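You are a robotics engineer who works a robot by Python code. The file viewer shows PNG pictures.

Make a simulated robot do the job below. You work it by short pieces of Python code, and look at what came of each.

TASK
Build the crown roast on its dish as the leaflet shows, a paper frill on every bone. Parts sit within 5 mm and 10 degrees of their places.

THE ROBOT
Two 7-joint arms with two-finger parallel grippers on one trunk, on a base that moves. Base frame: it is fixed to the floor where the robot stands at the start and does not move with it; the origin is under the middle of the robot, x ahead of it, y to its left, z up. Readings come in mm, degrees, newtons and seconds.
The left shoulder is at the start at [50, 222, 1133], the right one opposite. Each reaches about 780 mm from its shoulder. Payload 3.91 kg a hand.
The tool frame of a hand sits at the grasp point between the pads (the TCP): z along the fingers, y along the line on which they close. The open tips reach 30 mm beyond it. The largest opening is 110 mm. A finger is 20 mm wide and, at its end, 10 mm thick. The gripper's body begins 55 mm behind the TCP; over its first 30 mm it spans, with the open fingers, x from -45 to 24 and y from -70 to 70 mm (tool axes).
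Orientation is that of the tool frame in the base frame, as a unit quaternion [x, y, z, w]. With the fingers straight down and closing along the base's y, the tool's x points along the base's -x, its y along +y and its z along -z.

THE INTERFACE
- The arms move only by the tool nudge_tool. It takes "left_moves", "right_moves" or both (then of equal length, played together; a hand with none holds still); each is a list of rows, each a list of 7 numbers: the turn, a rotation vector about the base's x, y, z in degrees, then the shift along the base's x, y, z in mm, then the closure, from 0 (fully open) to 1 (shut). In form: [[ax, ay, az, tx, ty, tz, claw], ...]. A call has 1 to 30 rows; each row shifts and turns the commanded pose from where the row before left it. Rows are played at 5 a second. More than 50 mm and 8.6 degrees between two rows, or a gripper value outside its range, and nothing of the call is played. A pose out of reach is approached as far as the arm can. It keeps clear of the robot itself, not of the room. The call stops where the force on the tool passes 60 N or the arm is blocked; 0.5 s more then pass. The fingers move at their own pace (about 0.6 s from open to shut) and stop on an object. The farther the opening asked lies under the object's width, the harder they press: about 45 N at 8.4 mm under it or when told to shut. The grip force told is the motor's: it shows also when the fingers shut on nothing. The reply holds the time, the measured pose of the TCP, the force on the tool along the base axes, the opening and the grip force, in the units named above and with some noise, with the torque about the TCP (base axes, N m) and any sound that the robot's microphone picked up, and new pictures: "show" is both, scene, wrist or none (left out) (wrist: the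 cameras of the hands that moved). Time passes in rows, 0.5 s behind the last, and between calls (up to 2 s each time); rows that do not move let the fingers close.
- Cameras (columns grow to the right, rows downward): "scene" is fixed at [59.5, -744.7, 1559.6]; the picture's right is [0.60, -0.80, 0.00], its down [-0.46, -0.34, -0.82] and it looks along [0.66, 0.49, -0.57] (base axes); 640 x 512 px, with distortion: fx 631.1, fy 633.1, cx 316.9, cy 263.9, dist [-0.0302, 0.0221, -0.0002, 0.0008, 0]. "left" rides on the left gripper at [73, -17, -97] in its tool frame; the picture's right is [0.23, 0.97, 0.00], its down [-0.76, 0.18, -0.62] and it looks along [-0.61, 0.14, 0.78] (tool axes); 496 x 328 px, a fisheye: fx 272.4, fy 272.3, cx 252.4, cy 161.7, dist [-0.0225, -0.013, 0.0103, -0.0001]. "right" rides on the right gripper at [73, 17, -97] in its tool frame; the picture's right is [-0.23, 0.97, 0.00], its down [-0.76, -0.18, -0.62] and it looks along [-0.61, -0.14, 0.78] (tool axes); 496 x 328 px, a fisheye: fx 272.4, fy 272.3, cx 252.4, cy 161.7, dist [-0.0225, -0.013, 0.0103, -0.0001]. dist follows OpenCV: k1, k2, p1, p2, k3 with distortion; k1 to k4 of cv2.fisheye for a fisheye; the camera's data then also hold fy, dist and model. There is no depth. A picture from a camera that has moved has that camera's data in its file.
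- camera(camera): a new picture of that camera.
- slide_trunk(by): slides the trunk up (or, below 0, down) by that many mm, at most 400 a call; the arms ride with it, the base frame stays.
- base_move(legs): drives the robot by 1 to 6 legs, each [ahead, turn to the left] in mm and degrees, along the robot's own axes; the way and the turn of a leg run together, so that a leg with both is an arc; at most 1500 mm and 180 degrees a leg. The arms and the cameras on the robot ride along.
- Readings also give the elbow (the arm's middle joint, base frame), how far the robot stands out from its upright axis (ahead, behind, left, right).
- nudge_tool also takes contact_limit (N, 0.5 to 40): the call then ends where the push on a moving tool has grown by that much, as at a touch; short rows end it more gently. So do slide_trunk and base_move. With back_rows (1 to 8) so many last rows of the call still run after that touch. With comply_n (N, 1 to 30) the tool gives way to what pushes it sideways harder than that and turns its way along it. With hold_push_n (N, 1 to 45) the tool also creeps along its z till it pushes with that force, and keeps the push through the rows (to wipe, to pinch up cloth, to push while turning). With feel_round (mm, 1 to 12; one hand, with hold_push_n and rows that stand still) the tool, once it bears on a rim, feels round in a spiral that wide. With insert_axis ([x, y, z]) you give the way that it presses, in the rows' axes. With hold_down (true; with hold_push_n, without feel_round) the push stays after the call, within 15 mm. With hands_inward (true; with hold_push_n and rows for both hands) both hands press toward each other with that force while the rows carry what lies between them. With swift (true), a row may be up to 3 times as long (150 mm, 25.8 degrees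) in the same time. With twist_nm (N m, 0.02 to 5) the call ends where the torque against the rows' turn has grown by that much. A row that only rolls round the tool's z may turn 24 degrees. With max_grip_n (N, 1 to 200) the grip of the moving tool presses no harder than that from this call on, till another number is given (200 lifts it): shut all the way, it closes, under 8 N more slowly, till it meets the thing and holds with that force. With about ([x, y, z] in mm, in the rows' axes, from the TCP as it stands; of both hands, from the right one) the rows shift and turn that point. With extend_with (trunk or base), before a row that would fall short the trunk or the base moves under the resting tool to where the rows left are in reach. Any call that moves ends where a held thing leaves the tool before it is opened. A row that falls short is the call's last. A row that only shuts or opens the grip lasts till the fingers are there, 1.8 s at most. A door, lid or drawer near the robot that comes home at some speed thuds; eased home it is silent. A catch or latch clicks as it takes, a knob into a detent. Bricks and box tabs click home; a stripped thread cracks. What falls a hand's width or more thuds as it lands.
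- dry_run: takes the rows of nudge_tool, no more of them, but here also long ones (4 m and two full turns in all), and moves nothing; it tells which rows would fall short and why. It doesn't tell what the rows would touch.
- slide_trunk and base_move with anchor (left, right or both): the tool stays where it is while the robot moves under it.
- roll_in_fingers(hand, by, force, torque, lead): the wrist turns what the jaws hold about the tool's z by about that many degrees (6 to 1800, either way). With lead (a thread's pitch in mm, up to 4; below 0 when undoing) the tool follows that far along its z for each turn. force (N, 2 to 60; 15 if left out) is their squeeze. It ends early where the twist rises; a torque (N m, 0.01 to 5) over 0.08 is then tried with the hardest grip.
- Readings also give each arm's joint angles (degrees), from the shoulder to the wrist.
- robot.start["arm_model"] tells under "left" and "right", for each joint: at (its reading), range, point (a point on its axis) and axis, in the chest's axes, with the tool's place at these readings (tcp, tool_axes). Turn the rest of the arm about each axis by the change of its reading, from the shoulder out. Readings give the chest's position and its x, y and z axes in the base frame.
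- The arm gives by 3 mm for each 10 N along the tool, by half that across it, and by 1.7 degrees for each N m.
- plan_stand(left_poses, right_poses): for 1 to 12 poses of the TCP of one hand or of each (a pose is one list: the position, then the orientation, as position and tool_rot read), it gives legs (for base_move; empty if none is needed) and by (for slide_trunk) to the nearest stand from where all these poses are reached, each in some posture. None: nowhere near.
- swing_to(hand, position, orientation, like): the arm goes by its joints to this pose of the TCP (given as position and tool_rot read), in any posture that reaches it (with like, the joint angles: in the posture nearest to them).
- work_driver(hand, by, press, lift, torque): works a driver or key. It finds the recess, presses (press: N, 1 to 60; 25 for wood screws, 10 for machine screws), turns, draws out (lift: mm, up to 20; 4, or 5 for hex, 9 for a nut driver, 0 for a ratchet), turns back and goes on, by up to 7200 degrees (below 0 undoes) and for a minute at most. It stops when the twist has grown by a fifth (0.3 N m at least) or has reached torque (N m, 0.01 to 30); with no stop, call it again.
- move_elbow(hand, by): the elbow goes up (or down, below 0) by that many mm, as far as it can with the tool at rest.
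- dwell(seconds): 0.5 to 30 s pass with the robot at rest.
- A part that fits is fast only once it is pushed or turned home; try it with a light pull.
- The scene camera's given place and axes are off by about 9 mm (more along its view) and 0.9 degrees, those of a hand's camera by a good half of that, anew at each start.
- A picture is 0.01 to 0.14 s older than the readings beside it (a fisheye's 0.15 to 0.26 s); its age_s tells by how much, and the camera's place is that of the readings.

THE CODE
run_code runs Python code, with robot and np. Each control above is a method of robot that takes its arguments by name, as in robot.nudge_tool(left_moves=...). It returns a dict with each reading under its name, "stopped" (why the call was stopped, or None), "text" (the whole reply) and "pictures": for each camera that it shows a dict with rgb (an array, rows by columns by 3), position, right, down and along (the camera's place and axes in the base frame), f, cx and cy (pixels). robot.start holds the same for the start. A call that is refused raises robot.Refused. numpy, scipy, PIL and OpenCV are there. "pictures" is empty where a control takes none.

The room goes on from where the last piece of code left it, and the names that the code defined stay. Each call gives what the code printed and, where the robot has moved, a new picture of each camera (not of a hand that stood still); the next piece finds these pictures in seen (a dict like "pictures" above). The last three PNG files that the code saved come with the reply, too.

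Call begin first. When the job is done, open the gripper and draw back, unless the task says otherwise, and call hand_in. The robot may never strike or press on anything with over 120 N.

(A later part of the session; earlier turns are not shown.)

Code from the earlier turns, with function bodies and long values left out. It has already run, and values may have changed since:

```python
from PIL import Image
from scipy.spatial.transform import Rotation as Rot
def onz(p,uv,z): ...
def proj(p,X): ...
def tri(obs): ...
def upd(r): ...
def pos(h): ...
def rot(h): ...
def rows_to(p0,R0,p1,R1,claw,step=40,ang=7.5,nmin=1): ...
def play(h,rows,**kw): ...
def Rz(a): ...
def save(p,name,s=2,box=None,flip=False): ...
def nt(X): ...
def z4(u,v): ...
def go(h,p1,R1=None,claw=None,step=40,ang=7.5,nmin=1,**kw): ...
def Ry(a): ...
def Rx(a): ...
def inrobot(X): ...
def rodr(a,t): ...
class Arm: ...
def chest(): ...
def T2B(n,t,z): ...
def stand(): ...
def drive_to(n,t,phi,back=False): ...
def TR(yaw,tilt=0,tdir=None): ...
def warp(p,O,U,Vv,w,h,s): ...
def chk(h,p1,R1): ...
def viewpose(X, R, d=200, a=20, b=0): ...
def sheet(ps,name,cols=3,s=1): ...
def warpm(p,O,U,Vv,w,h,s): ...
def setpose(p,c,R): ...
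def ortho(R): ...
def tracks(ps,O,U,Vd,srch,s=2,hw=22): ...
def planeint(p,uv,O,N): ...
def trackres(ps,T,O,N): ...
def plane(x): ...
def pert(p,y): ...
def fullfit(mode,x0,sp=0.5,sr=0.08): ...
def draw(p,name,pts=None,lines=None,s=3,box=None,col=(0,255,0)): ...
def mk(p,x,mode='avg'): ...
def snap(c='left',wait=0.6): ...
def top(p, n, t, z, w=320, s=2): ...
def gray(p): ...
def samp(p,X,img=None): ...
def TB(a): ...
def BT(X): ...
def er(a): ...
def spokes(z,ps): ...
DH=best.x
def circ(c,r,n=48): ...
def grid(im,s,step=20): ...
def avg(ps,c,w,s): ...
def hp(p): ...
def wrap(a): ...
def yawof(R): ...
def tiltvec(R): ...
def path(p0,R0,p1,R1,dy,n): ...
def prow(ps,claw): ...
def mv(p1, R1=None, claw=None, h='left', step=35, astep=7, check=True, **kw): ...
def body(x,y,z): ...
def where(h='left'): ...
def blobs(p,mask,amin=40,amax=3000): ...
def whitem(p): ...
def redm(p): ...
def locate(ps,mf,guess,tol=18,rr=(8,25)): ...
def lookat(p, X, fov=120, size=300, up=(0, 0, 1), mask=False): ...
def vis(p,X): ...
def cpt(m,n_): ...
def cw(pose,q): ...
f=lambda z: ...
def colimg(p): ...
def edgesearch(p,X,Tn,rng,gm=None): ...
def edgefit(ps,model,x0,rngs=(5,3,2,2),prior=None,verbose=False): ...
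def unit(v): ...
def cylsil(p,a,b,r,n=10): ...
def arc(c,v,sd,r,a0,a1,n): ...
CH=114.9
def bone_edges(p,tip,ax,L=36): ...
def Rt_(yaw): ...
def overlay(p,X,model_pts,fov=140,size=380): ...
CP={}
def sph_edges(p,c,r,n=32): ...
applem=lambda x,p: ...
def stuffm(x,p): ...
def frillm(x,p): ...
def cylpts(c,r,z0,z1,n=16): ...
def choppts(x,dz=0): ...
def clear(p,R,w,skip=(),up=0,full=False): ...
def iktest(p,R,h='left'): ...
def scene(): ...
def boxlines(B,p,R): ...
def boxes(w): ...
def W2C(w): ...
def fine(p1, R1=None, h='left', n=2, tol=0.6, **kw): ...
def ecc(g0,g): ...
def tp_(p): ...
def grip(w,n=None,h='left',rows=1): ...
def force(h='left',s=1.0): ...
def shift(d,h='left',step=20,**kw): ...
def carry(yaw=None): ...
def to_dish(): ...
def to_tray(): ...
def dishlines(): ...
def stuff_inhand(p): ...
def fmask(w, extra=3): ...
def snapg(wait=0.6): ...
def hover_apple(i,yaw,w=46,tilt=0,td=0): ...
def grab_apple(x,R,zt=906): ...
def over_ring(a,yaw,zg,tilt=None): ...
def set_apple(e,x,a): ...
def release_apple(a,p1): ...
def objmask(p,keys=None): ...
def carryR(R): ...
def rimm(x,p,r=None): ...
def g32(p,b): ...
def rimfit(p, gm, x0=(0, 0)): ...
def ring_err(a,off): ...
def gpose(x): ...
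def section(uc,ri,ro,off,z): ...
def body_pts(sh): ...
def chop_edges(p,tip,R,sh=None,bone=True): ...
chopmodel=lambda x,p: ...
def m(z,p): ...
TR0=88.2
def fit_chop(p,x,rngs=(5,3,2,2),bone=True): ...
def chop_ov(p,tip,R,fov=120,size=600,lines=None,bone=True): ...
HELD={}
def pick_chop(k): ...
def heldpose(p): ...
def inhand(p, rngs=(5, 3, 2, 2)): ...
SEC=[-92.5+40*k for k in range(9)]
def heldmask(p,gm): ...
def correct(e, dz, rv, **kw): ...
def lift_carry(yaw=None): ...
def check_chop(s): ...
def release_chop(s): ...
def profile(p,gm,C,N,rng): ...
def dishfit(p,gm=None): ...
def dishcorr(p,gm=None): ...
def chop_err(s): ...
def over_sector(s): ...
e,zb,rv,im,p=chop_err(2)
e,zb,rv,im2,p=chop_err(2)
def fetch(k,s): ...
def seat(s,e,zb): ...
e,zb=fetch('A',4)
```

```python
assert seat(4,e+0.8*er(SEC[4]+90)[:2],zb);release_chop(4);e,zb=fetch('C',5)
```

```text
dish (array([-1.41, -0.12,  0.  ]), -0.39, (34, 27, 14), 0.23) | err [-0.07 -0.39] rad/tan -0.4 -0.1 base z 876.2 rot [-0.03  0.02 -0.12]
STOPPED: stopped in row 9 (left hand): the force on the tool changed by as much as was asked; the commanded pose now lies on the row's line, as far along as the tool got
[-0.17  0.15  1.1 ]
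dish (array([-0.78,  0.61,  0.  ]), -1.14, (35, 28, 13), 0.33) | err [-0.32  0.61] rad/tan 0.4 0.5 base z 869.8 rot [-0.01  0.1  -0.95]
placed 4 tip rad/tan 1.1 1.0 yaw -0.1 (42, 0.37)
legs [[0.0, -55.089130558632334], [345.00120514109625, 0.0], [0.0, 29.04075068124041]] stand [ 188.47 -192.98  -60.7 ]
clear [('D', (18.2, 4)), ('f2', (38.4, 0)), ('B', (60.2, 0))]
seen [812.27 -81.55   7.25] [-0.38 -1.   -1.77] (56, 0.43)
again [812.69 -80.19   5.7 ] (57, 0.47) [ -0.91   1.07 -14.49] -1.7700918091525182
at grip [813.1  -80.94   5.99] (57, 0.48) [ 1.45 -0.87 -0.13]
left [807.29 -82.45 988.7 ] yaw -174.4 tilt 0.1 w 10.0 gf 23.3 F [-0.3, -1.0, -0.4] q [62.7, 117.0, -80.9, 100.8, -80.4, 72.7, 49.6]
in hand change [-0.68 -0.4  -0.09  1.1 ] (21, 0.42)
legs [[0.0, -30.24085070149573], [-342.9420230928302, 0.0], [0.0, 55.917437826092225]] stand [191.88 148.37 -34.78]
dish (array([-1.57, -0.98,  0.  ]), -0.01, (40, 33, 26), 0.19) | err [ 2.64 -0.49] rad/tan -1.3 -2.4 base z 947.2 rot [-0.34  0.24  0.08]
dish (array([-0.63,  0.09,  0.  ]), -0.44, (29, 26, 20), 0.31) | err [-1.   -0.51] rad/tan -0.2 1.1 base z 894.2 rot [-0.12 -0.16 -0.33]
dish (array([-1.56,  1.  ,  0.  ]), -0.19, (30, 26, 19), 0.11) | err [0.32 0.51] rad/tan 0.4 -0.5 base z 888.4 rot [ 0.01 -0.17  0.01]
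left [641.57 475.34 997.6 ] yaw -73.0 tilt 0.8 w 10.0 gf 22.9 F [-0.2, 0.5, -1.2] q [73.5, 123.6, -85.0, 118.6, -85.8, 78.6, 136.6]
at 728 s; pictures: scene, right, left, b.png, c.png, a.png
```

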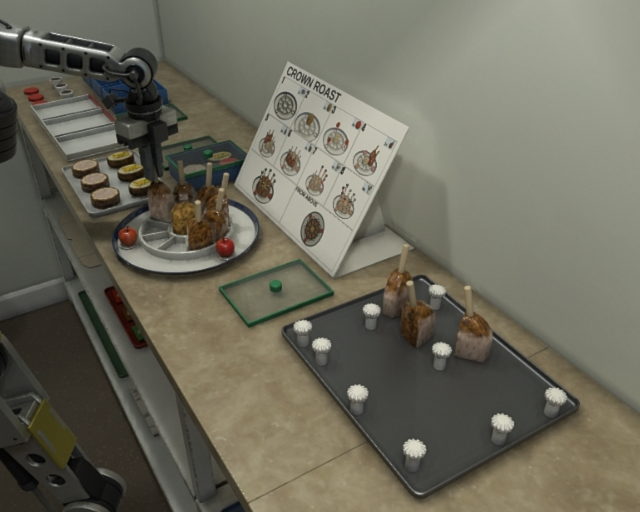

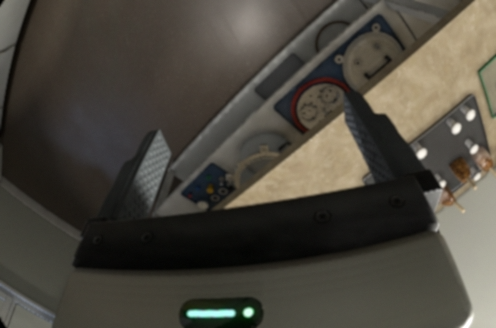

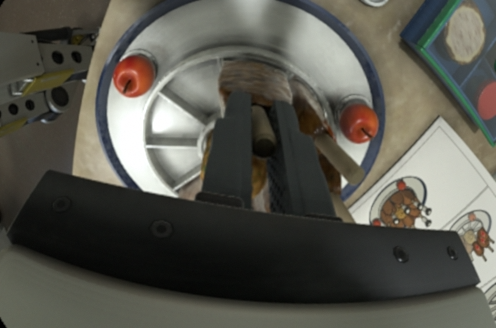

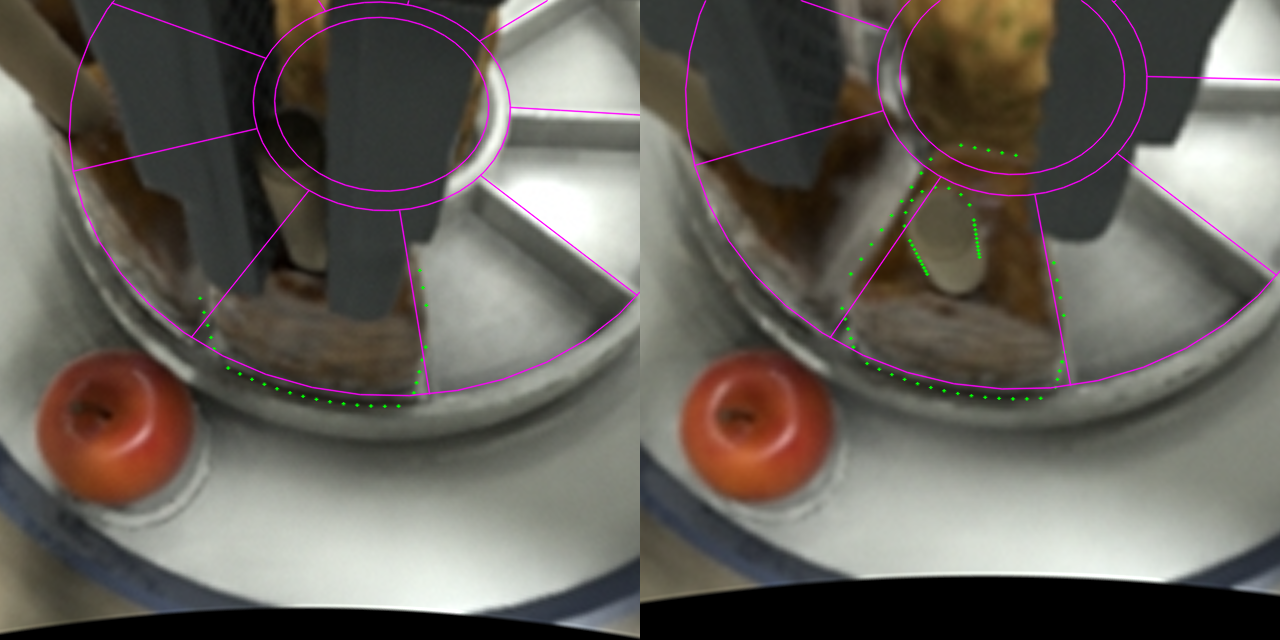

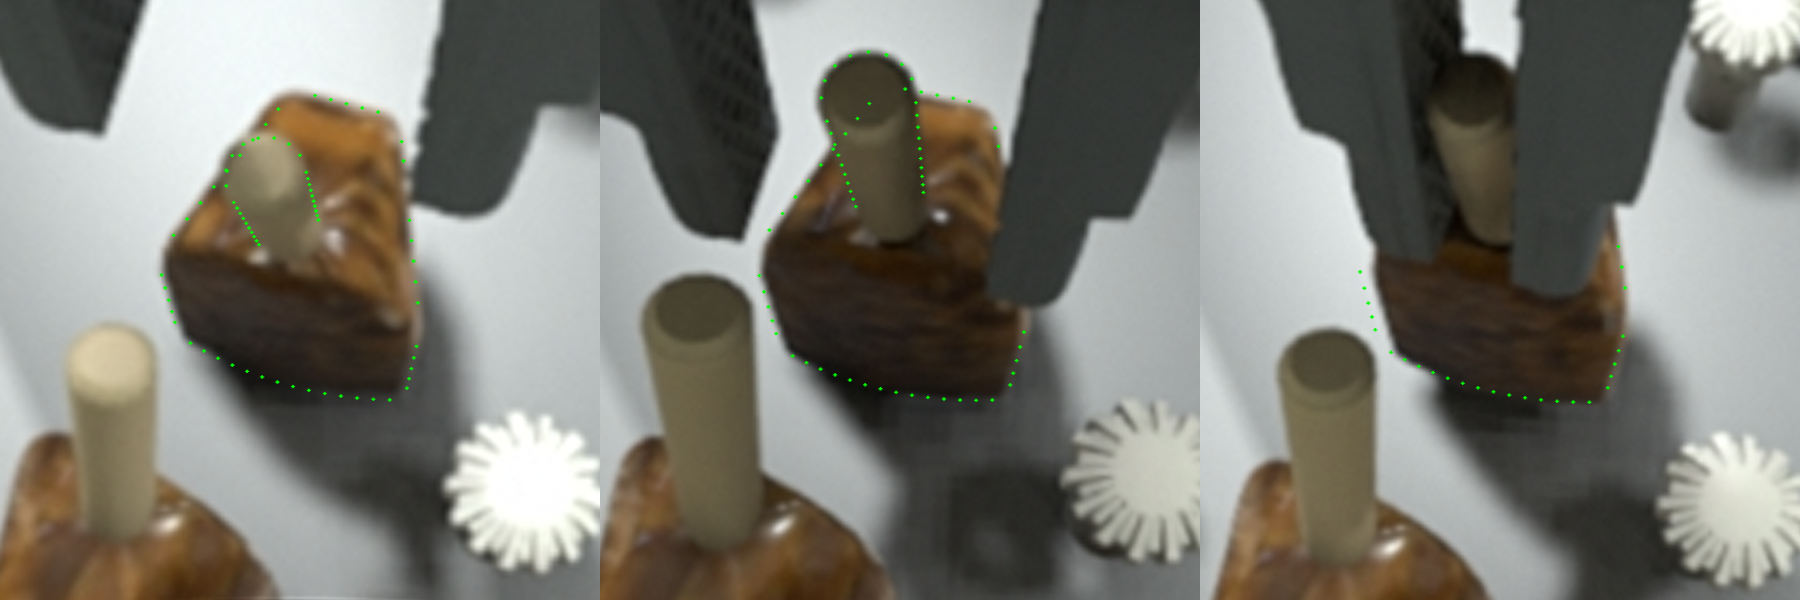

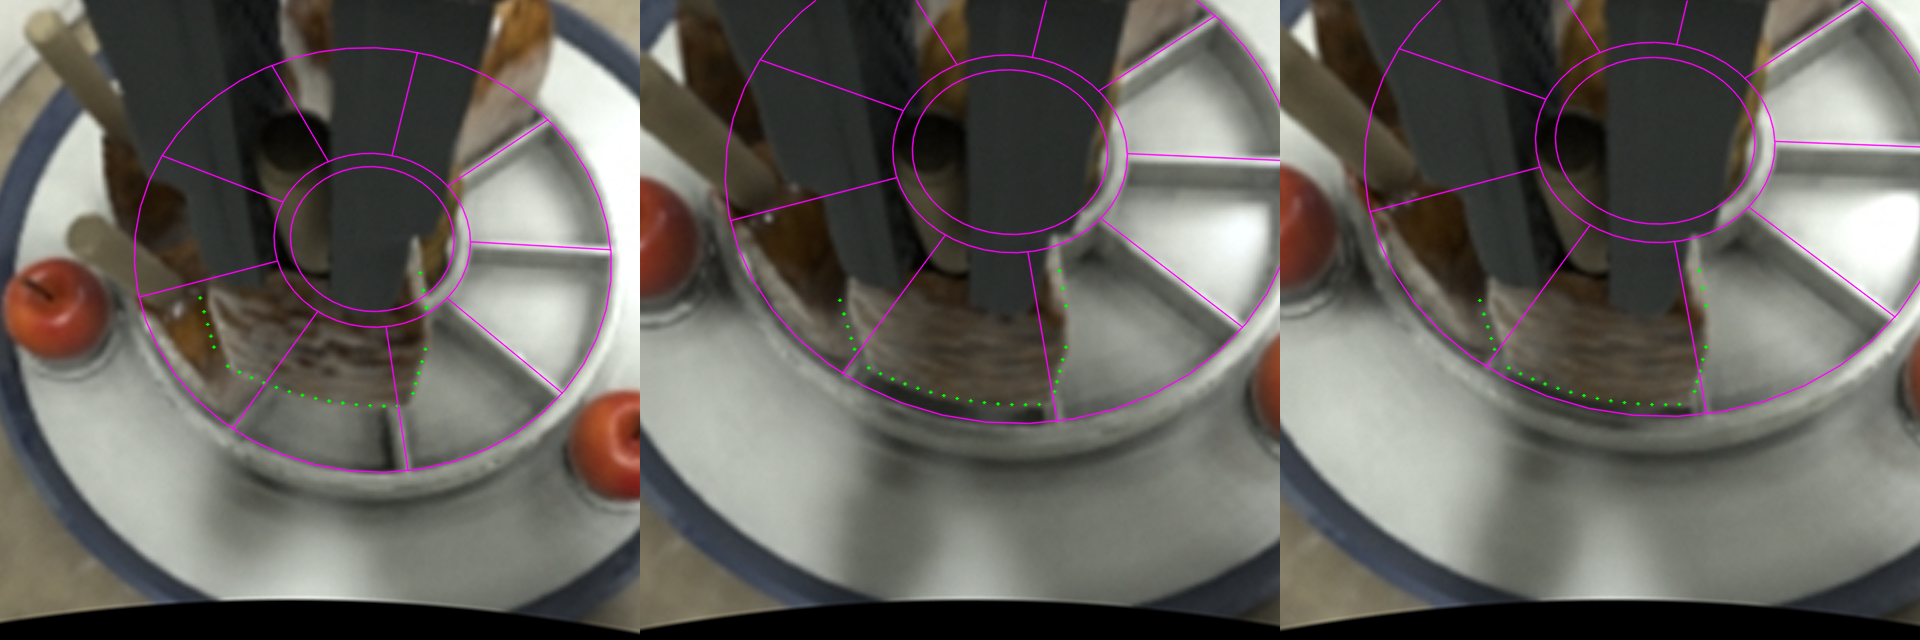

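```python
TBIAS=[0.8]
def chop_err(s):
    a=SEC[s];p=snapg();q,d=dishcorr(p,heldmask(p,objmask(p)));tip,R=heldpose(q)
    base=BT(tip+R@np.array([-26,0,-CH]));want=DH[:3]+(TR0-26)*er(a)-TBIAS[0]*er(a+90);e=base[:2]-want[:2]
    rv=Rot.from_matrix(Rt_(a)@R.T).as_rotvec(degrees=True)
    print('dish',d,'| err',e,'rad/tan %.1f %.1f'%(e@er(a)[:2],e@er(a+90)[:2]),'base z %.1f'%base[2],'rot',rv)
    im=chop_ov(q,tip,R,150,640,dishlines(),bone=False);return e,base[2],rv,im,p
assert seat(5,e+0.8*er(SEC[5]+90)[:2],zb);release_chop(5)
carry(150);to_tray();pick_chop('D');Image.open('a.png').save('c.png');lift_carry(120);drive_to(195,-30,-20,back=True);e,zb=over_sector(6)
```

```text
dish (array([-1.75, -1.24,  0.  ]), 0.0, (28, 23, 17), 0.11) | err [-1.44  0.56] rad/tan 1.0 1.2 base z 875.9 rot [ 0.22 -0.1   0.06]
STOPPED: stopped in row 8 (left hand): the force on the tool changed by as much as was asked; the commanded pose now lies on the row's line, as far along as the tool got
[ 0.22 -0.56 -0.5 ]
dish (array([-1.44,  0.47,  0.  ]), -0.03, (28, 26, 16), 0.14) | err [0.66 0.45] rad/tan 0.2 -0.8 base z 870.5 rot [-0.07 -0.19 -0.03]
placed 5 tip rad/tan 1.1 -1.9 yaw -3.0 (44, 0.36)
legs [[0.0, -54.52388862190098], [338.72177577390073, 0.0], [0.0, 29.28758044857139]] stand [ 197.09 -192.54  -59.76]
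clear [('B', (37.6, 3)), ('f2', (43.7, 3)), ('f4', (47.4, 0))]
seen [844.29 -86.71 172.36] [0.86 0.48 1.49] (64, 0.39)
again [844.91 -86.33 172.74] (54, 0.37) [  1.14  -0.35 -14.07] 0.38314101550733426
at grip [843.79 -86.28 172.44] (54, 0.42) [ 0.4   0.07 -1.71]
left [848.6  -86.94 987.7 ] yaw -7.2 tilt 0.2 w 10.0 gf 23.9 F [-0.1, 0.2, -1.7] q [63.3, 110.0, -78.6, 92.0, -81.4, 75.9, -145.7]
in hand change [-0.46 -0.22  0.28  0.78] (21, 0.39)
legs [[0.0, -29.121631688735533], [-162.86198187896127, 0.0], [0.0, 68.84772971269001]] stand [196.29 -28.68 -19.99]
dish (array([-1.76, -1.54,  0.  ]), 0.06, (47, 20, 19), 0.15) | err [ 1.8  -0.51] rad/tan -1.8 -0.5 base z 946.3 rot [ 0.1   0.16 -0.04]
dish (array([-1.71, -0.85,  0.  ]), 0.31, (52, 14, 14), 0.19) | err [-0.76  1.14] rad/tan 1.3 -0.6 base z 898.0 rot [0.05 0.11 0.13]
dish (array([-1.27, -0.64,  0.  ]), -0.47, (51, 14, 13), 0.18) | err [ 0.22 -0.35] rad/tan -0.4 0.2 base z 886.8 rot [ 0.01  0.2  -0.69]
left [596.03 439.8  994.6 ] yaw -31.7 tilt 0.4 w 10.0 gf 23.7 F [1.1, 0.5, -1.5] q [70.7, 115.8, -83.1, 103.7, -84.0, 77.9, 156.0]
at 789 s; pictures: scene, right, left, b.png, c.png, a.png
```

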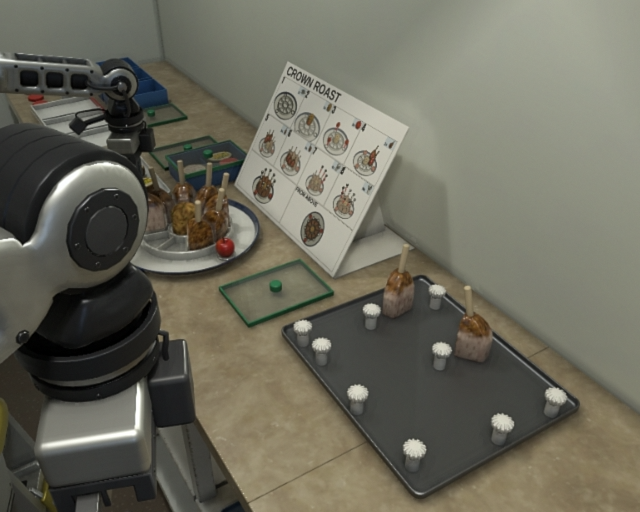

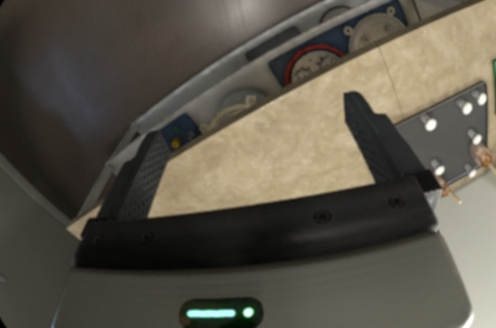

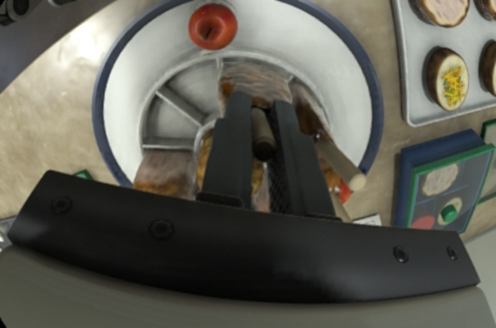

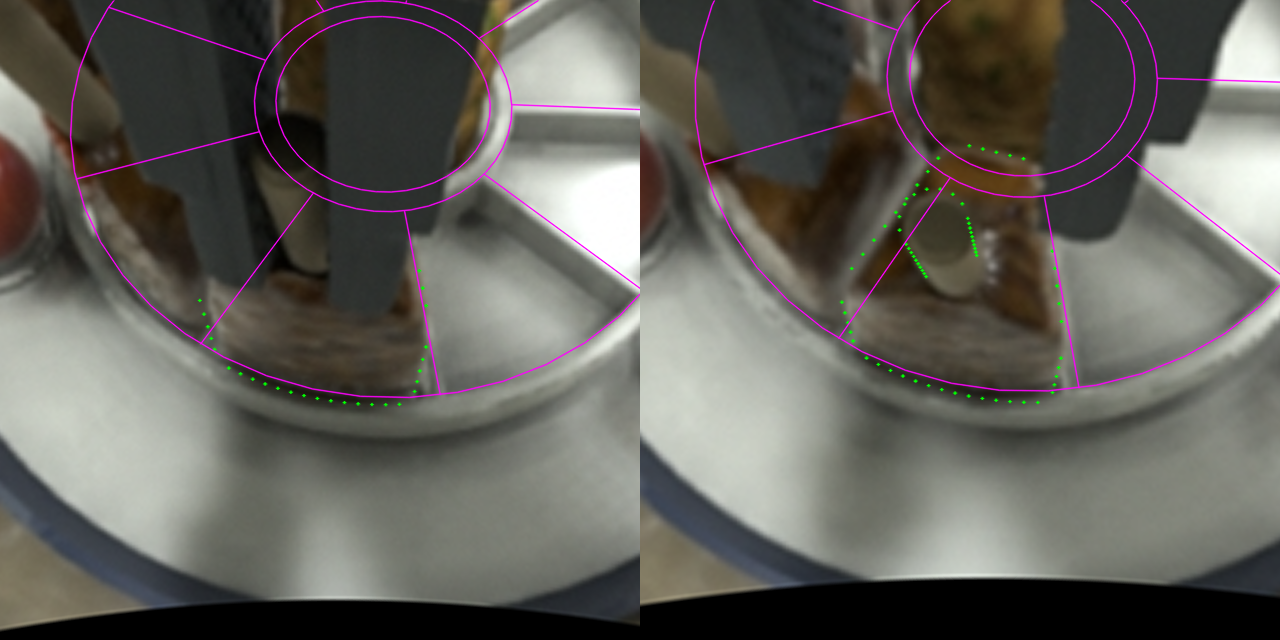

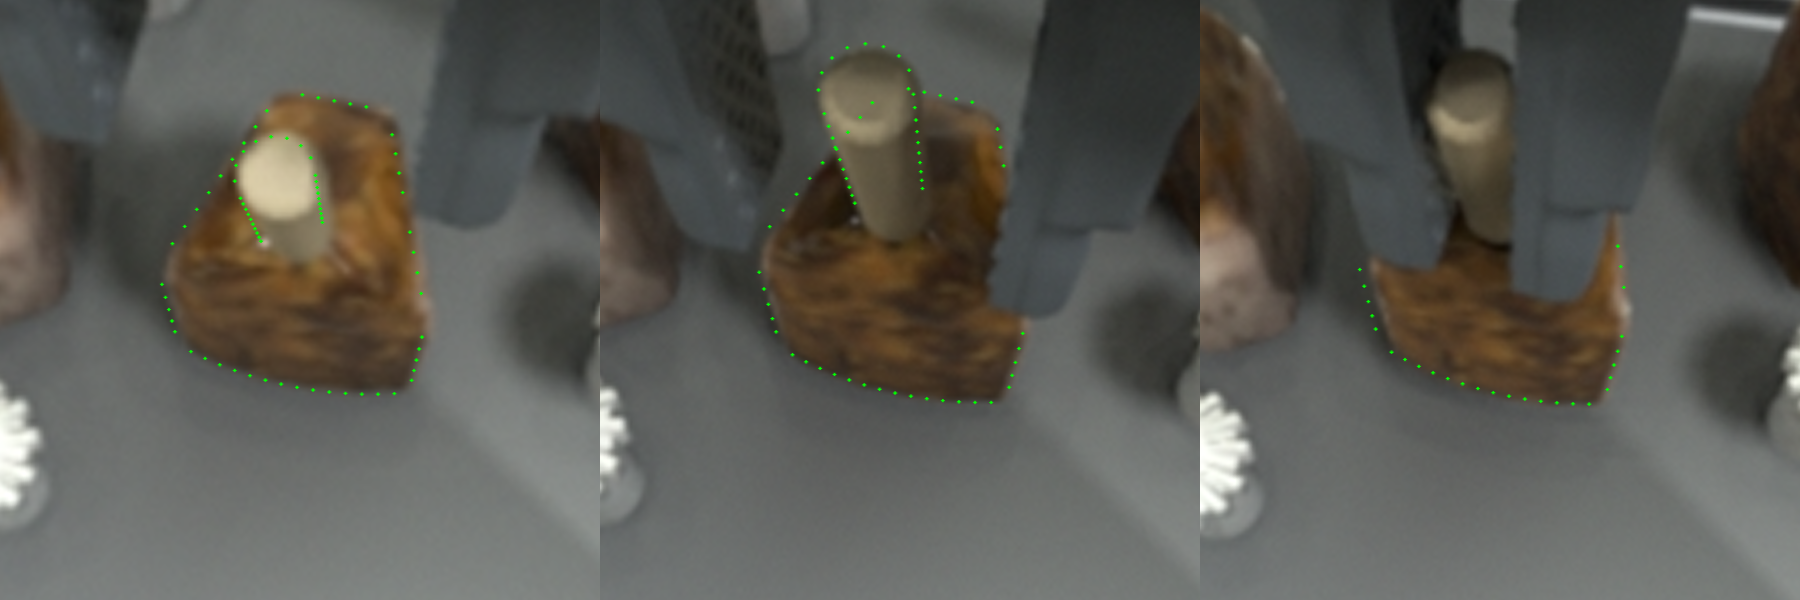

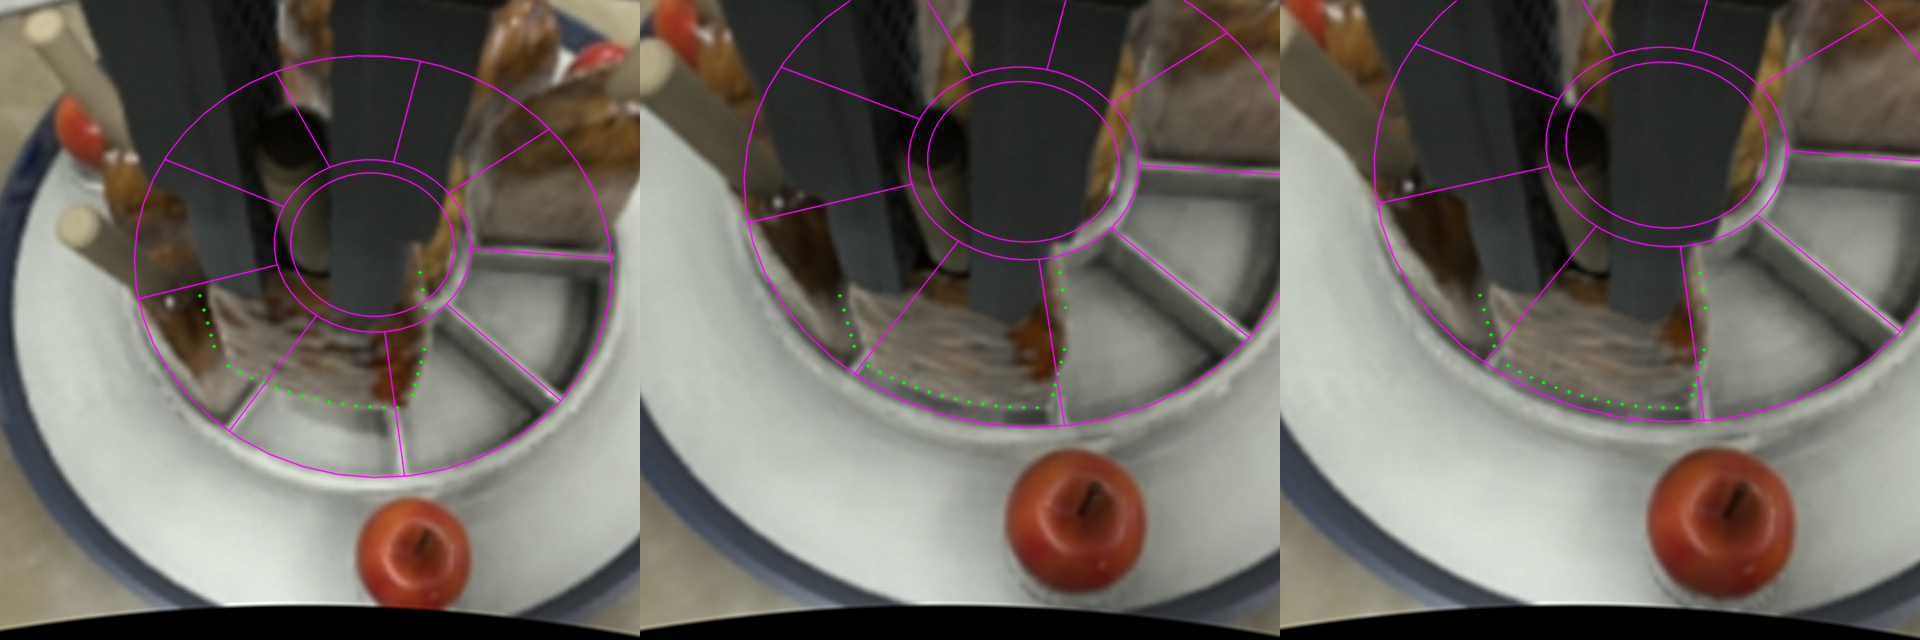

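```python
TBIAS[0]=0.5
assert seat(6,e,zb);release_chop(6);e,zb=fetch('F',7)
```

```text
dish (array([-0.64, -0.9 ,  0.  ]), -0.5, (51, 14, 13), 0.25) | err [-0.27 -0.61] rad/tan -0.1 0.7 base z 876.5 rot [ 0.04  0.19 -0.69]
STOPPED: stopped in row 9 (left hand): the force on the tool changed by as much as was asked; the commanded pose now lies on the row's line, as far along as the tool got
[ 0.57 -0.1  -0.6 ]
dish (array([-2.21, -1.14,  0.  ]), -0.46, (50, 14, 13), 0.19) | err [0.67 0.19] rad/tan -0.5 -0.5 base z 870.5 rot [ 0.12  0.25 -0.56]
placed 6 tip rad/tan 0.7 0.2 yaw 1.2 (50, 0.42)
legs [[0.0, -69.8655258509797], [161.39691945622832, 0.0], [0.0, 29.837462028134325]] stand [ 197.97 -189.84  -59.34]
clear [('f4', (40.0, 0)), ('wall', (51.7, 9)), ('f3', (79.1, 3))]
seen [ 909.65 -143.66  107.49] [ 0.7  -1.47  2.89] (69, 0.34)
again [ 909.72 -142.84  108.03] (63, 0.42) [  0.17  -0.91 -13.67] 0.7523993823515411
at grip [ 908.96 -142.82  107.98] (58, 0.43) [ 0.73  0.24 -0.15]
left [ 909.04 -147.51  988.7 ] yaw -71.6 tilt 0.1 w 10.1 gf 23.6 F [1.2, -0.6, -2.3] q [55.9, 91.5, -62.5, 72.3, -87.2, 83.9, 148.4]
in hand change [-0.43 -0.11  0.2   0.75] (21, 0.36)
legs [[0.0, -30.08240506465944], [-340.0472402276342, 0.0], [0.0, 54.39594057784109]] stand [194.89 148.89 -35.04]
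dish (array([-1.31, -1.19,  0.  ]), -0.02, (33, 6, 14), 0.13) | err [1.94 2.64] rad/tan -2.3 -2.4 base z 944.8 rot [-0.13  0.3  -0.09]
dish (array([-1.32, -2.37,  0.  ]), 0.0, (34, 0, 7), 0.18) | err [-0.85  0.24] rad/tan 0.8 -0.3 base z 896.5 rot [-0.05  0.3   0.04]
dish (array([-0.8 , -1.69,  0.  ]), 0.0, (32, 0, 7), 0.19) | err [0.79 0.02] rad/tan -0.8 0.1 base z 888.1 rot [-0.14  0.26 -0.13]
left [584.18 381.5  997.4 ] yaw 8.1 tilt 0.1 w 10.1 gf 23.2 F [0.2, -0.2, -0.6] q [77.1, 122.7, -88.1, 140.8, -92.6, 78.8, -118.5]
at 851 s; pictures: scene, right, left, b.png, c.png, a.png
```

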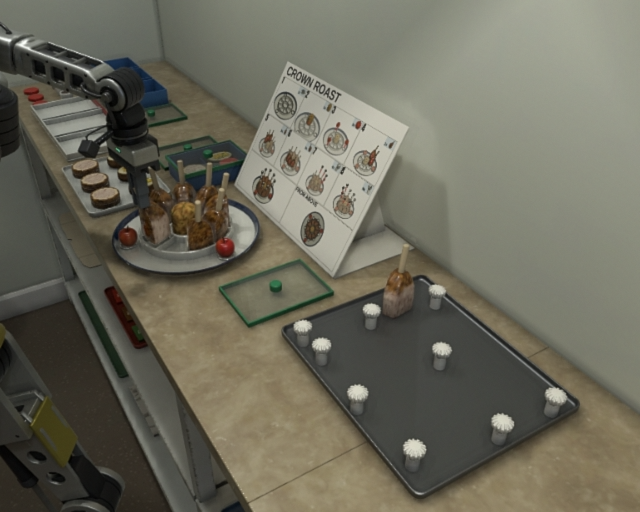

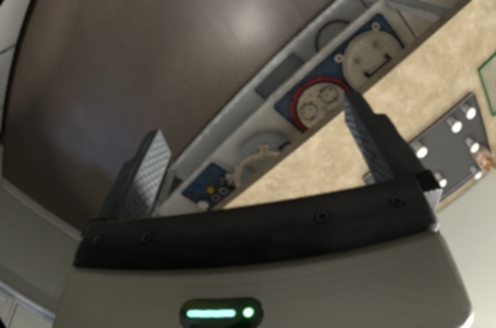

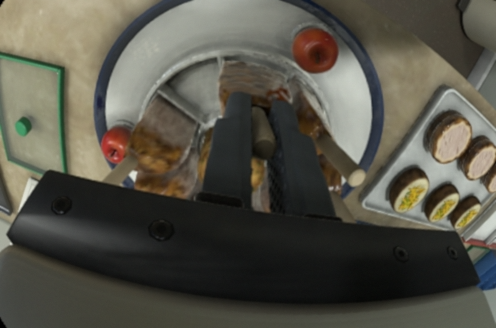

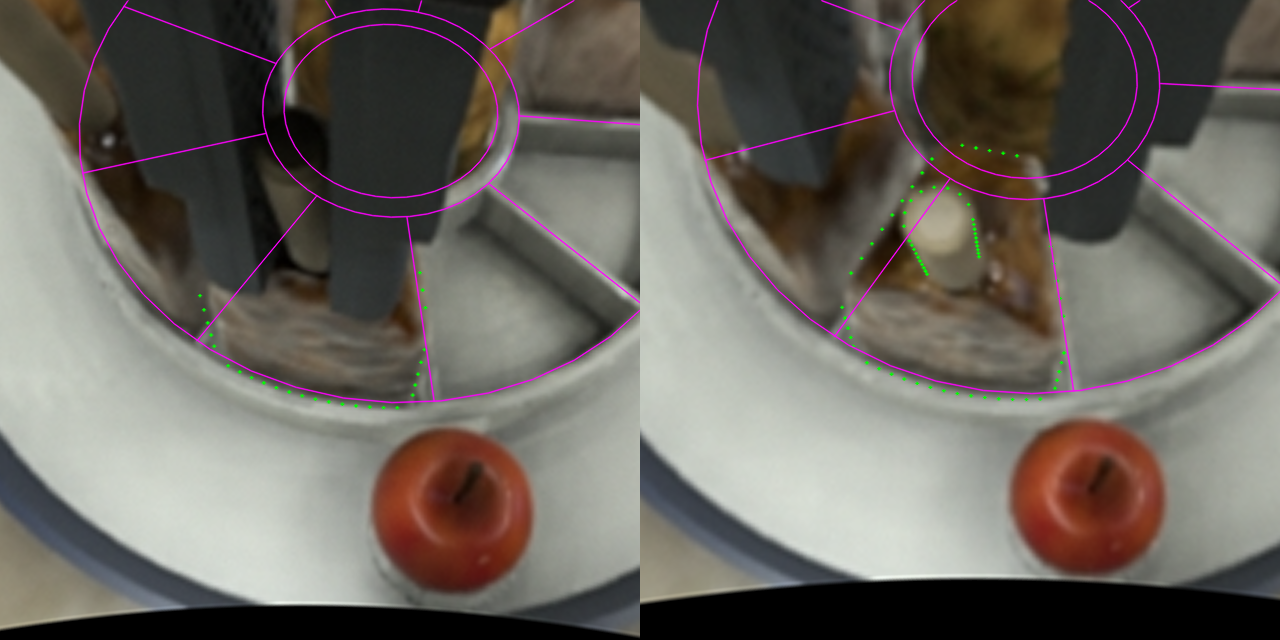

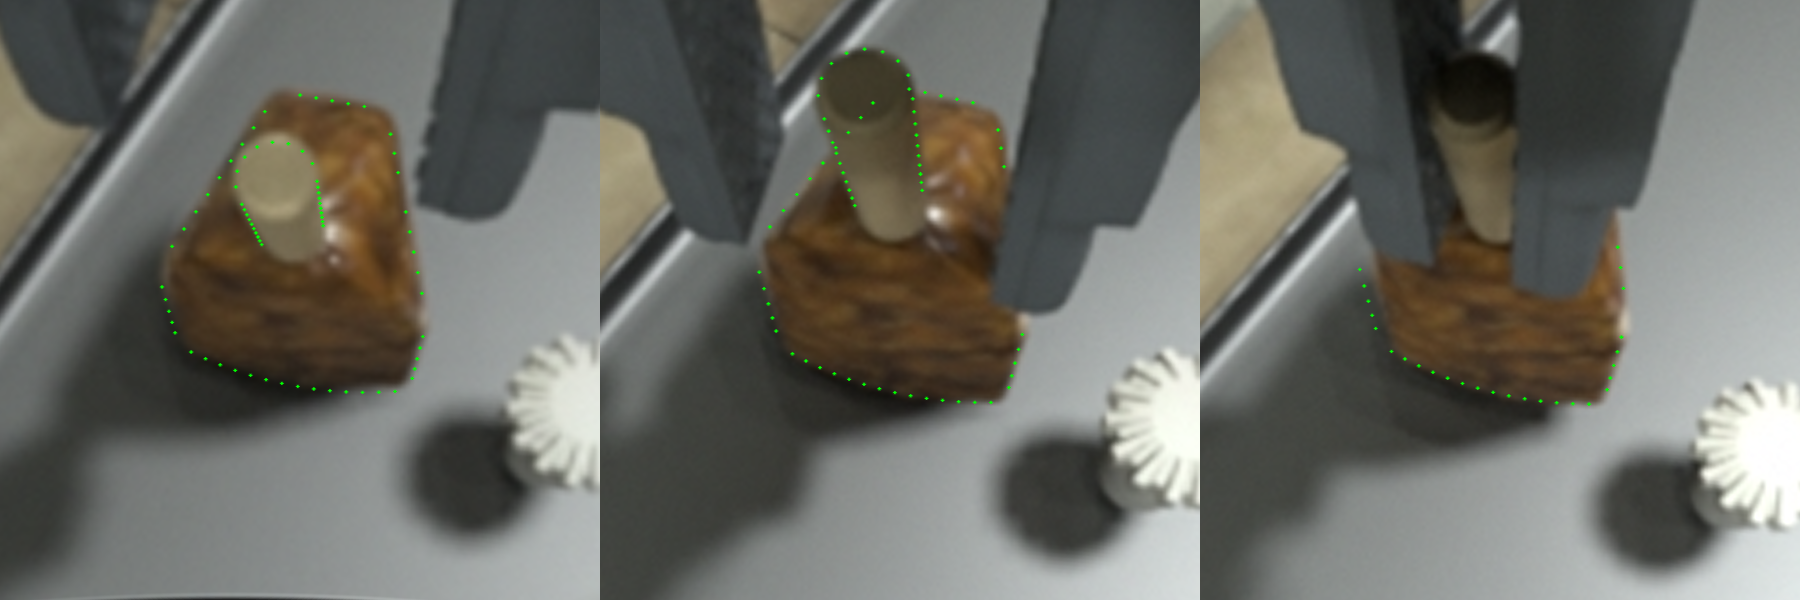

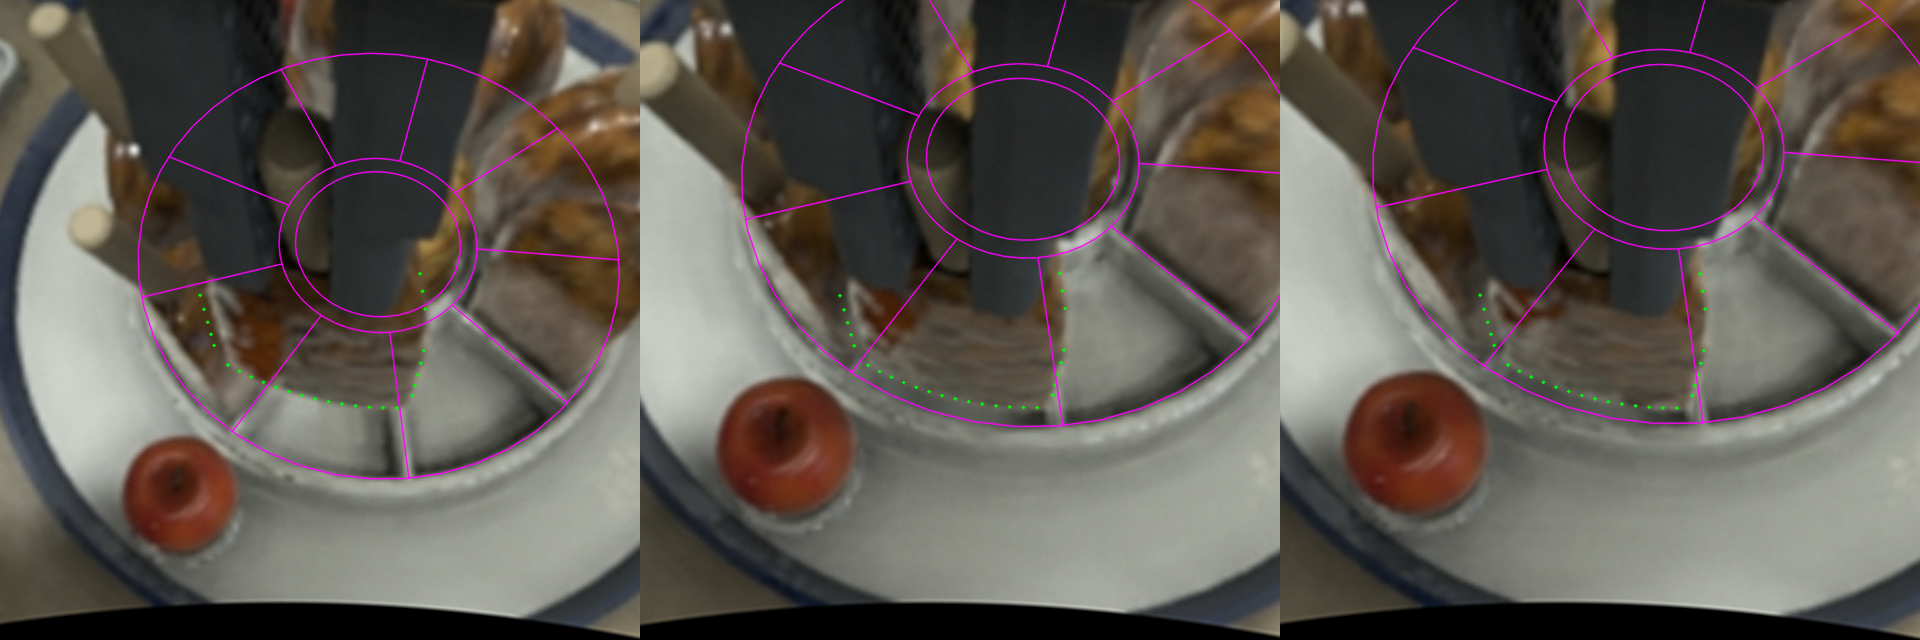

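```python
assert seat(7,e+0.5*er(SEC[7]+90)[:2],zb);release_chop(7)
g,R=gpose(CP['B']);cl_=[clear(g+[0,0,d],R,34,('B',),full=True)[0] for d in(0,50,85,130)];print(cl_);assert min(c[1][0] for c in cl_)>12
carry(190);to_tray();mv(T2B(800,-60,1090),TR(205));pick_chop('B');Image.open('a.png').save('c.png');shift((0,0,1115-pos('left')[2]));mv(T2B(780,-80,1115));lift_carry(120);to_dish();e,zb=over_sector(8)
```

```text
dish (array([-0.55, -1.76,  0.  ]), 0.0, (33, 0, 7), 0.26) | err [-0.6  -0.43] rad/tan 0.6 0.3 base z 876.4 rot [-0.15  0.24 -0.06]
STOPPED: stopped in row 10 (left hand): the force on the tool changed by as much as was asked; the commanded pose now lies on the row's line, as far along as the tool got
[-0.69 -0.16  0.7 ]
dish (array([-1.22, -1.78,  0.  ]), 0.0, (35, 0, 7), 0.26) | err [-0.88 -0.17] rad/tan 0.9 0.1 base z 869.1 rot [-0.14  0.31 -0.07]
placed 7 tip rad/tan 0.7 -0.3 yaw -2.8 (40, 0.3)
[('wall', (35.2, 8)), ('wall', (35.2, 8)), ('wall', (35.2, 8)), ('wall', (35.2, 8))]
legs [[0.0, -55.30811000033202], [338.9295307339088, 0.0], [0.0, 30.324459152235477]] stand [ 200.01 -190.12  -59.01]
clear [('wall', (35.2, 8)), ('f3', (40.4, 3)), ('leaf', (66.6, 8))]
seen [901.16  -5.1   26.12] [-1.27  0.17  0.81] (66, 0.41)
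again [901.44  -5.18  25.02] (52, 0.44) [  0.81  -0.3  -16.55] -1.1579646648382322
at grip [901.54  -4.8   22.  ] (53, 0.4) [-0.36 -1.08 -0.49]
left [897.65  -6.72 988.4 ] yaw -154.8 tilt 0.3 w 9.8 gf 22.3 F [1.1, 0.6, -2.4] q [64.7, 107.6, -82.0, 72.6, -77.7, 77.2, 48.2]
in hand change [-0.47 -0.49 -2.94  1.03] (21, 0.45)
legs [[0.0, -29.971726855070017], [-338.6642400389301, 0.0], [0.0, 53.96030956851496]] stand [195.57 151.3  -35.11]
dish (array([-1.02, -1.97,  0.  ]), 0.0, (24, 0, 7), 0.19) | err [0.99 1.53] rad/tan -1.8 -0.3 base z 947.0 rot [-0.17  0.14 -0.36]
dish (array([-0.88, -1.92,  0.  ]), 0.0, (25, 0, 7), 0.1) | err [1.26 0.4 ] rad/tan -1.1 0.7 base z 896.5 rot [ 0.15 -0.34  0.18]
dish (array([-1.15, -1.84,  0.  ]), 0.0, (26, 0, 0), 0.22) | err [ 1.1  -0.74] rad/tan -0.2 1.3 base z 886.7 rot [0.34 0.28 0.13]
left [609.07 330.76 995.8 ] yaw 47.5 tilt 0.9 w 9.8 gf 22.4 F [0.1, -0.4, -1.7] q [74.5, 108.8, -82.9, 138.4, -92.9, 80.3, -67.3]
at 911 s; pictures: scene, left, b.png, c.png, a.png
```

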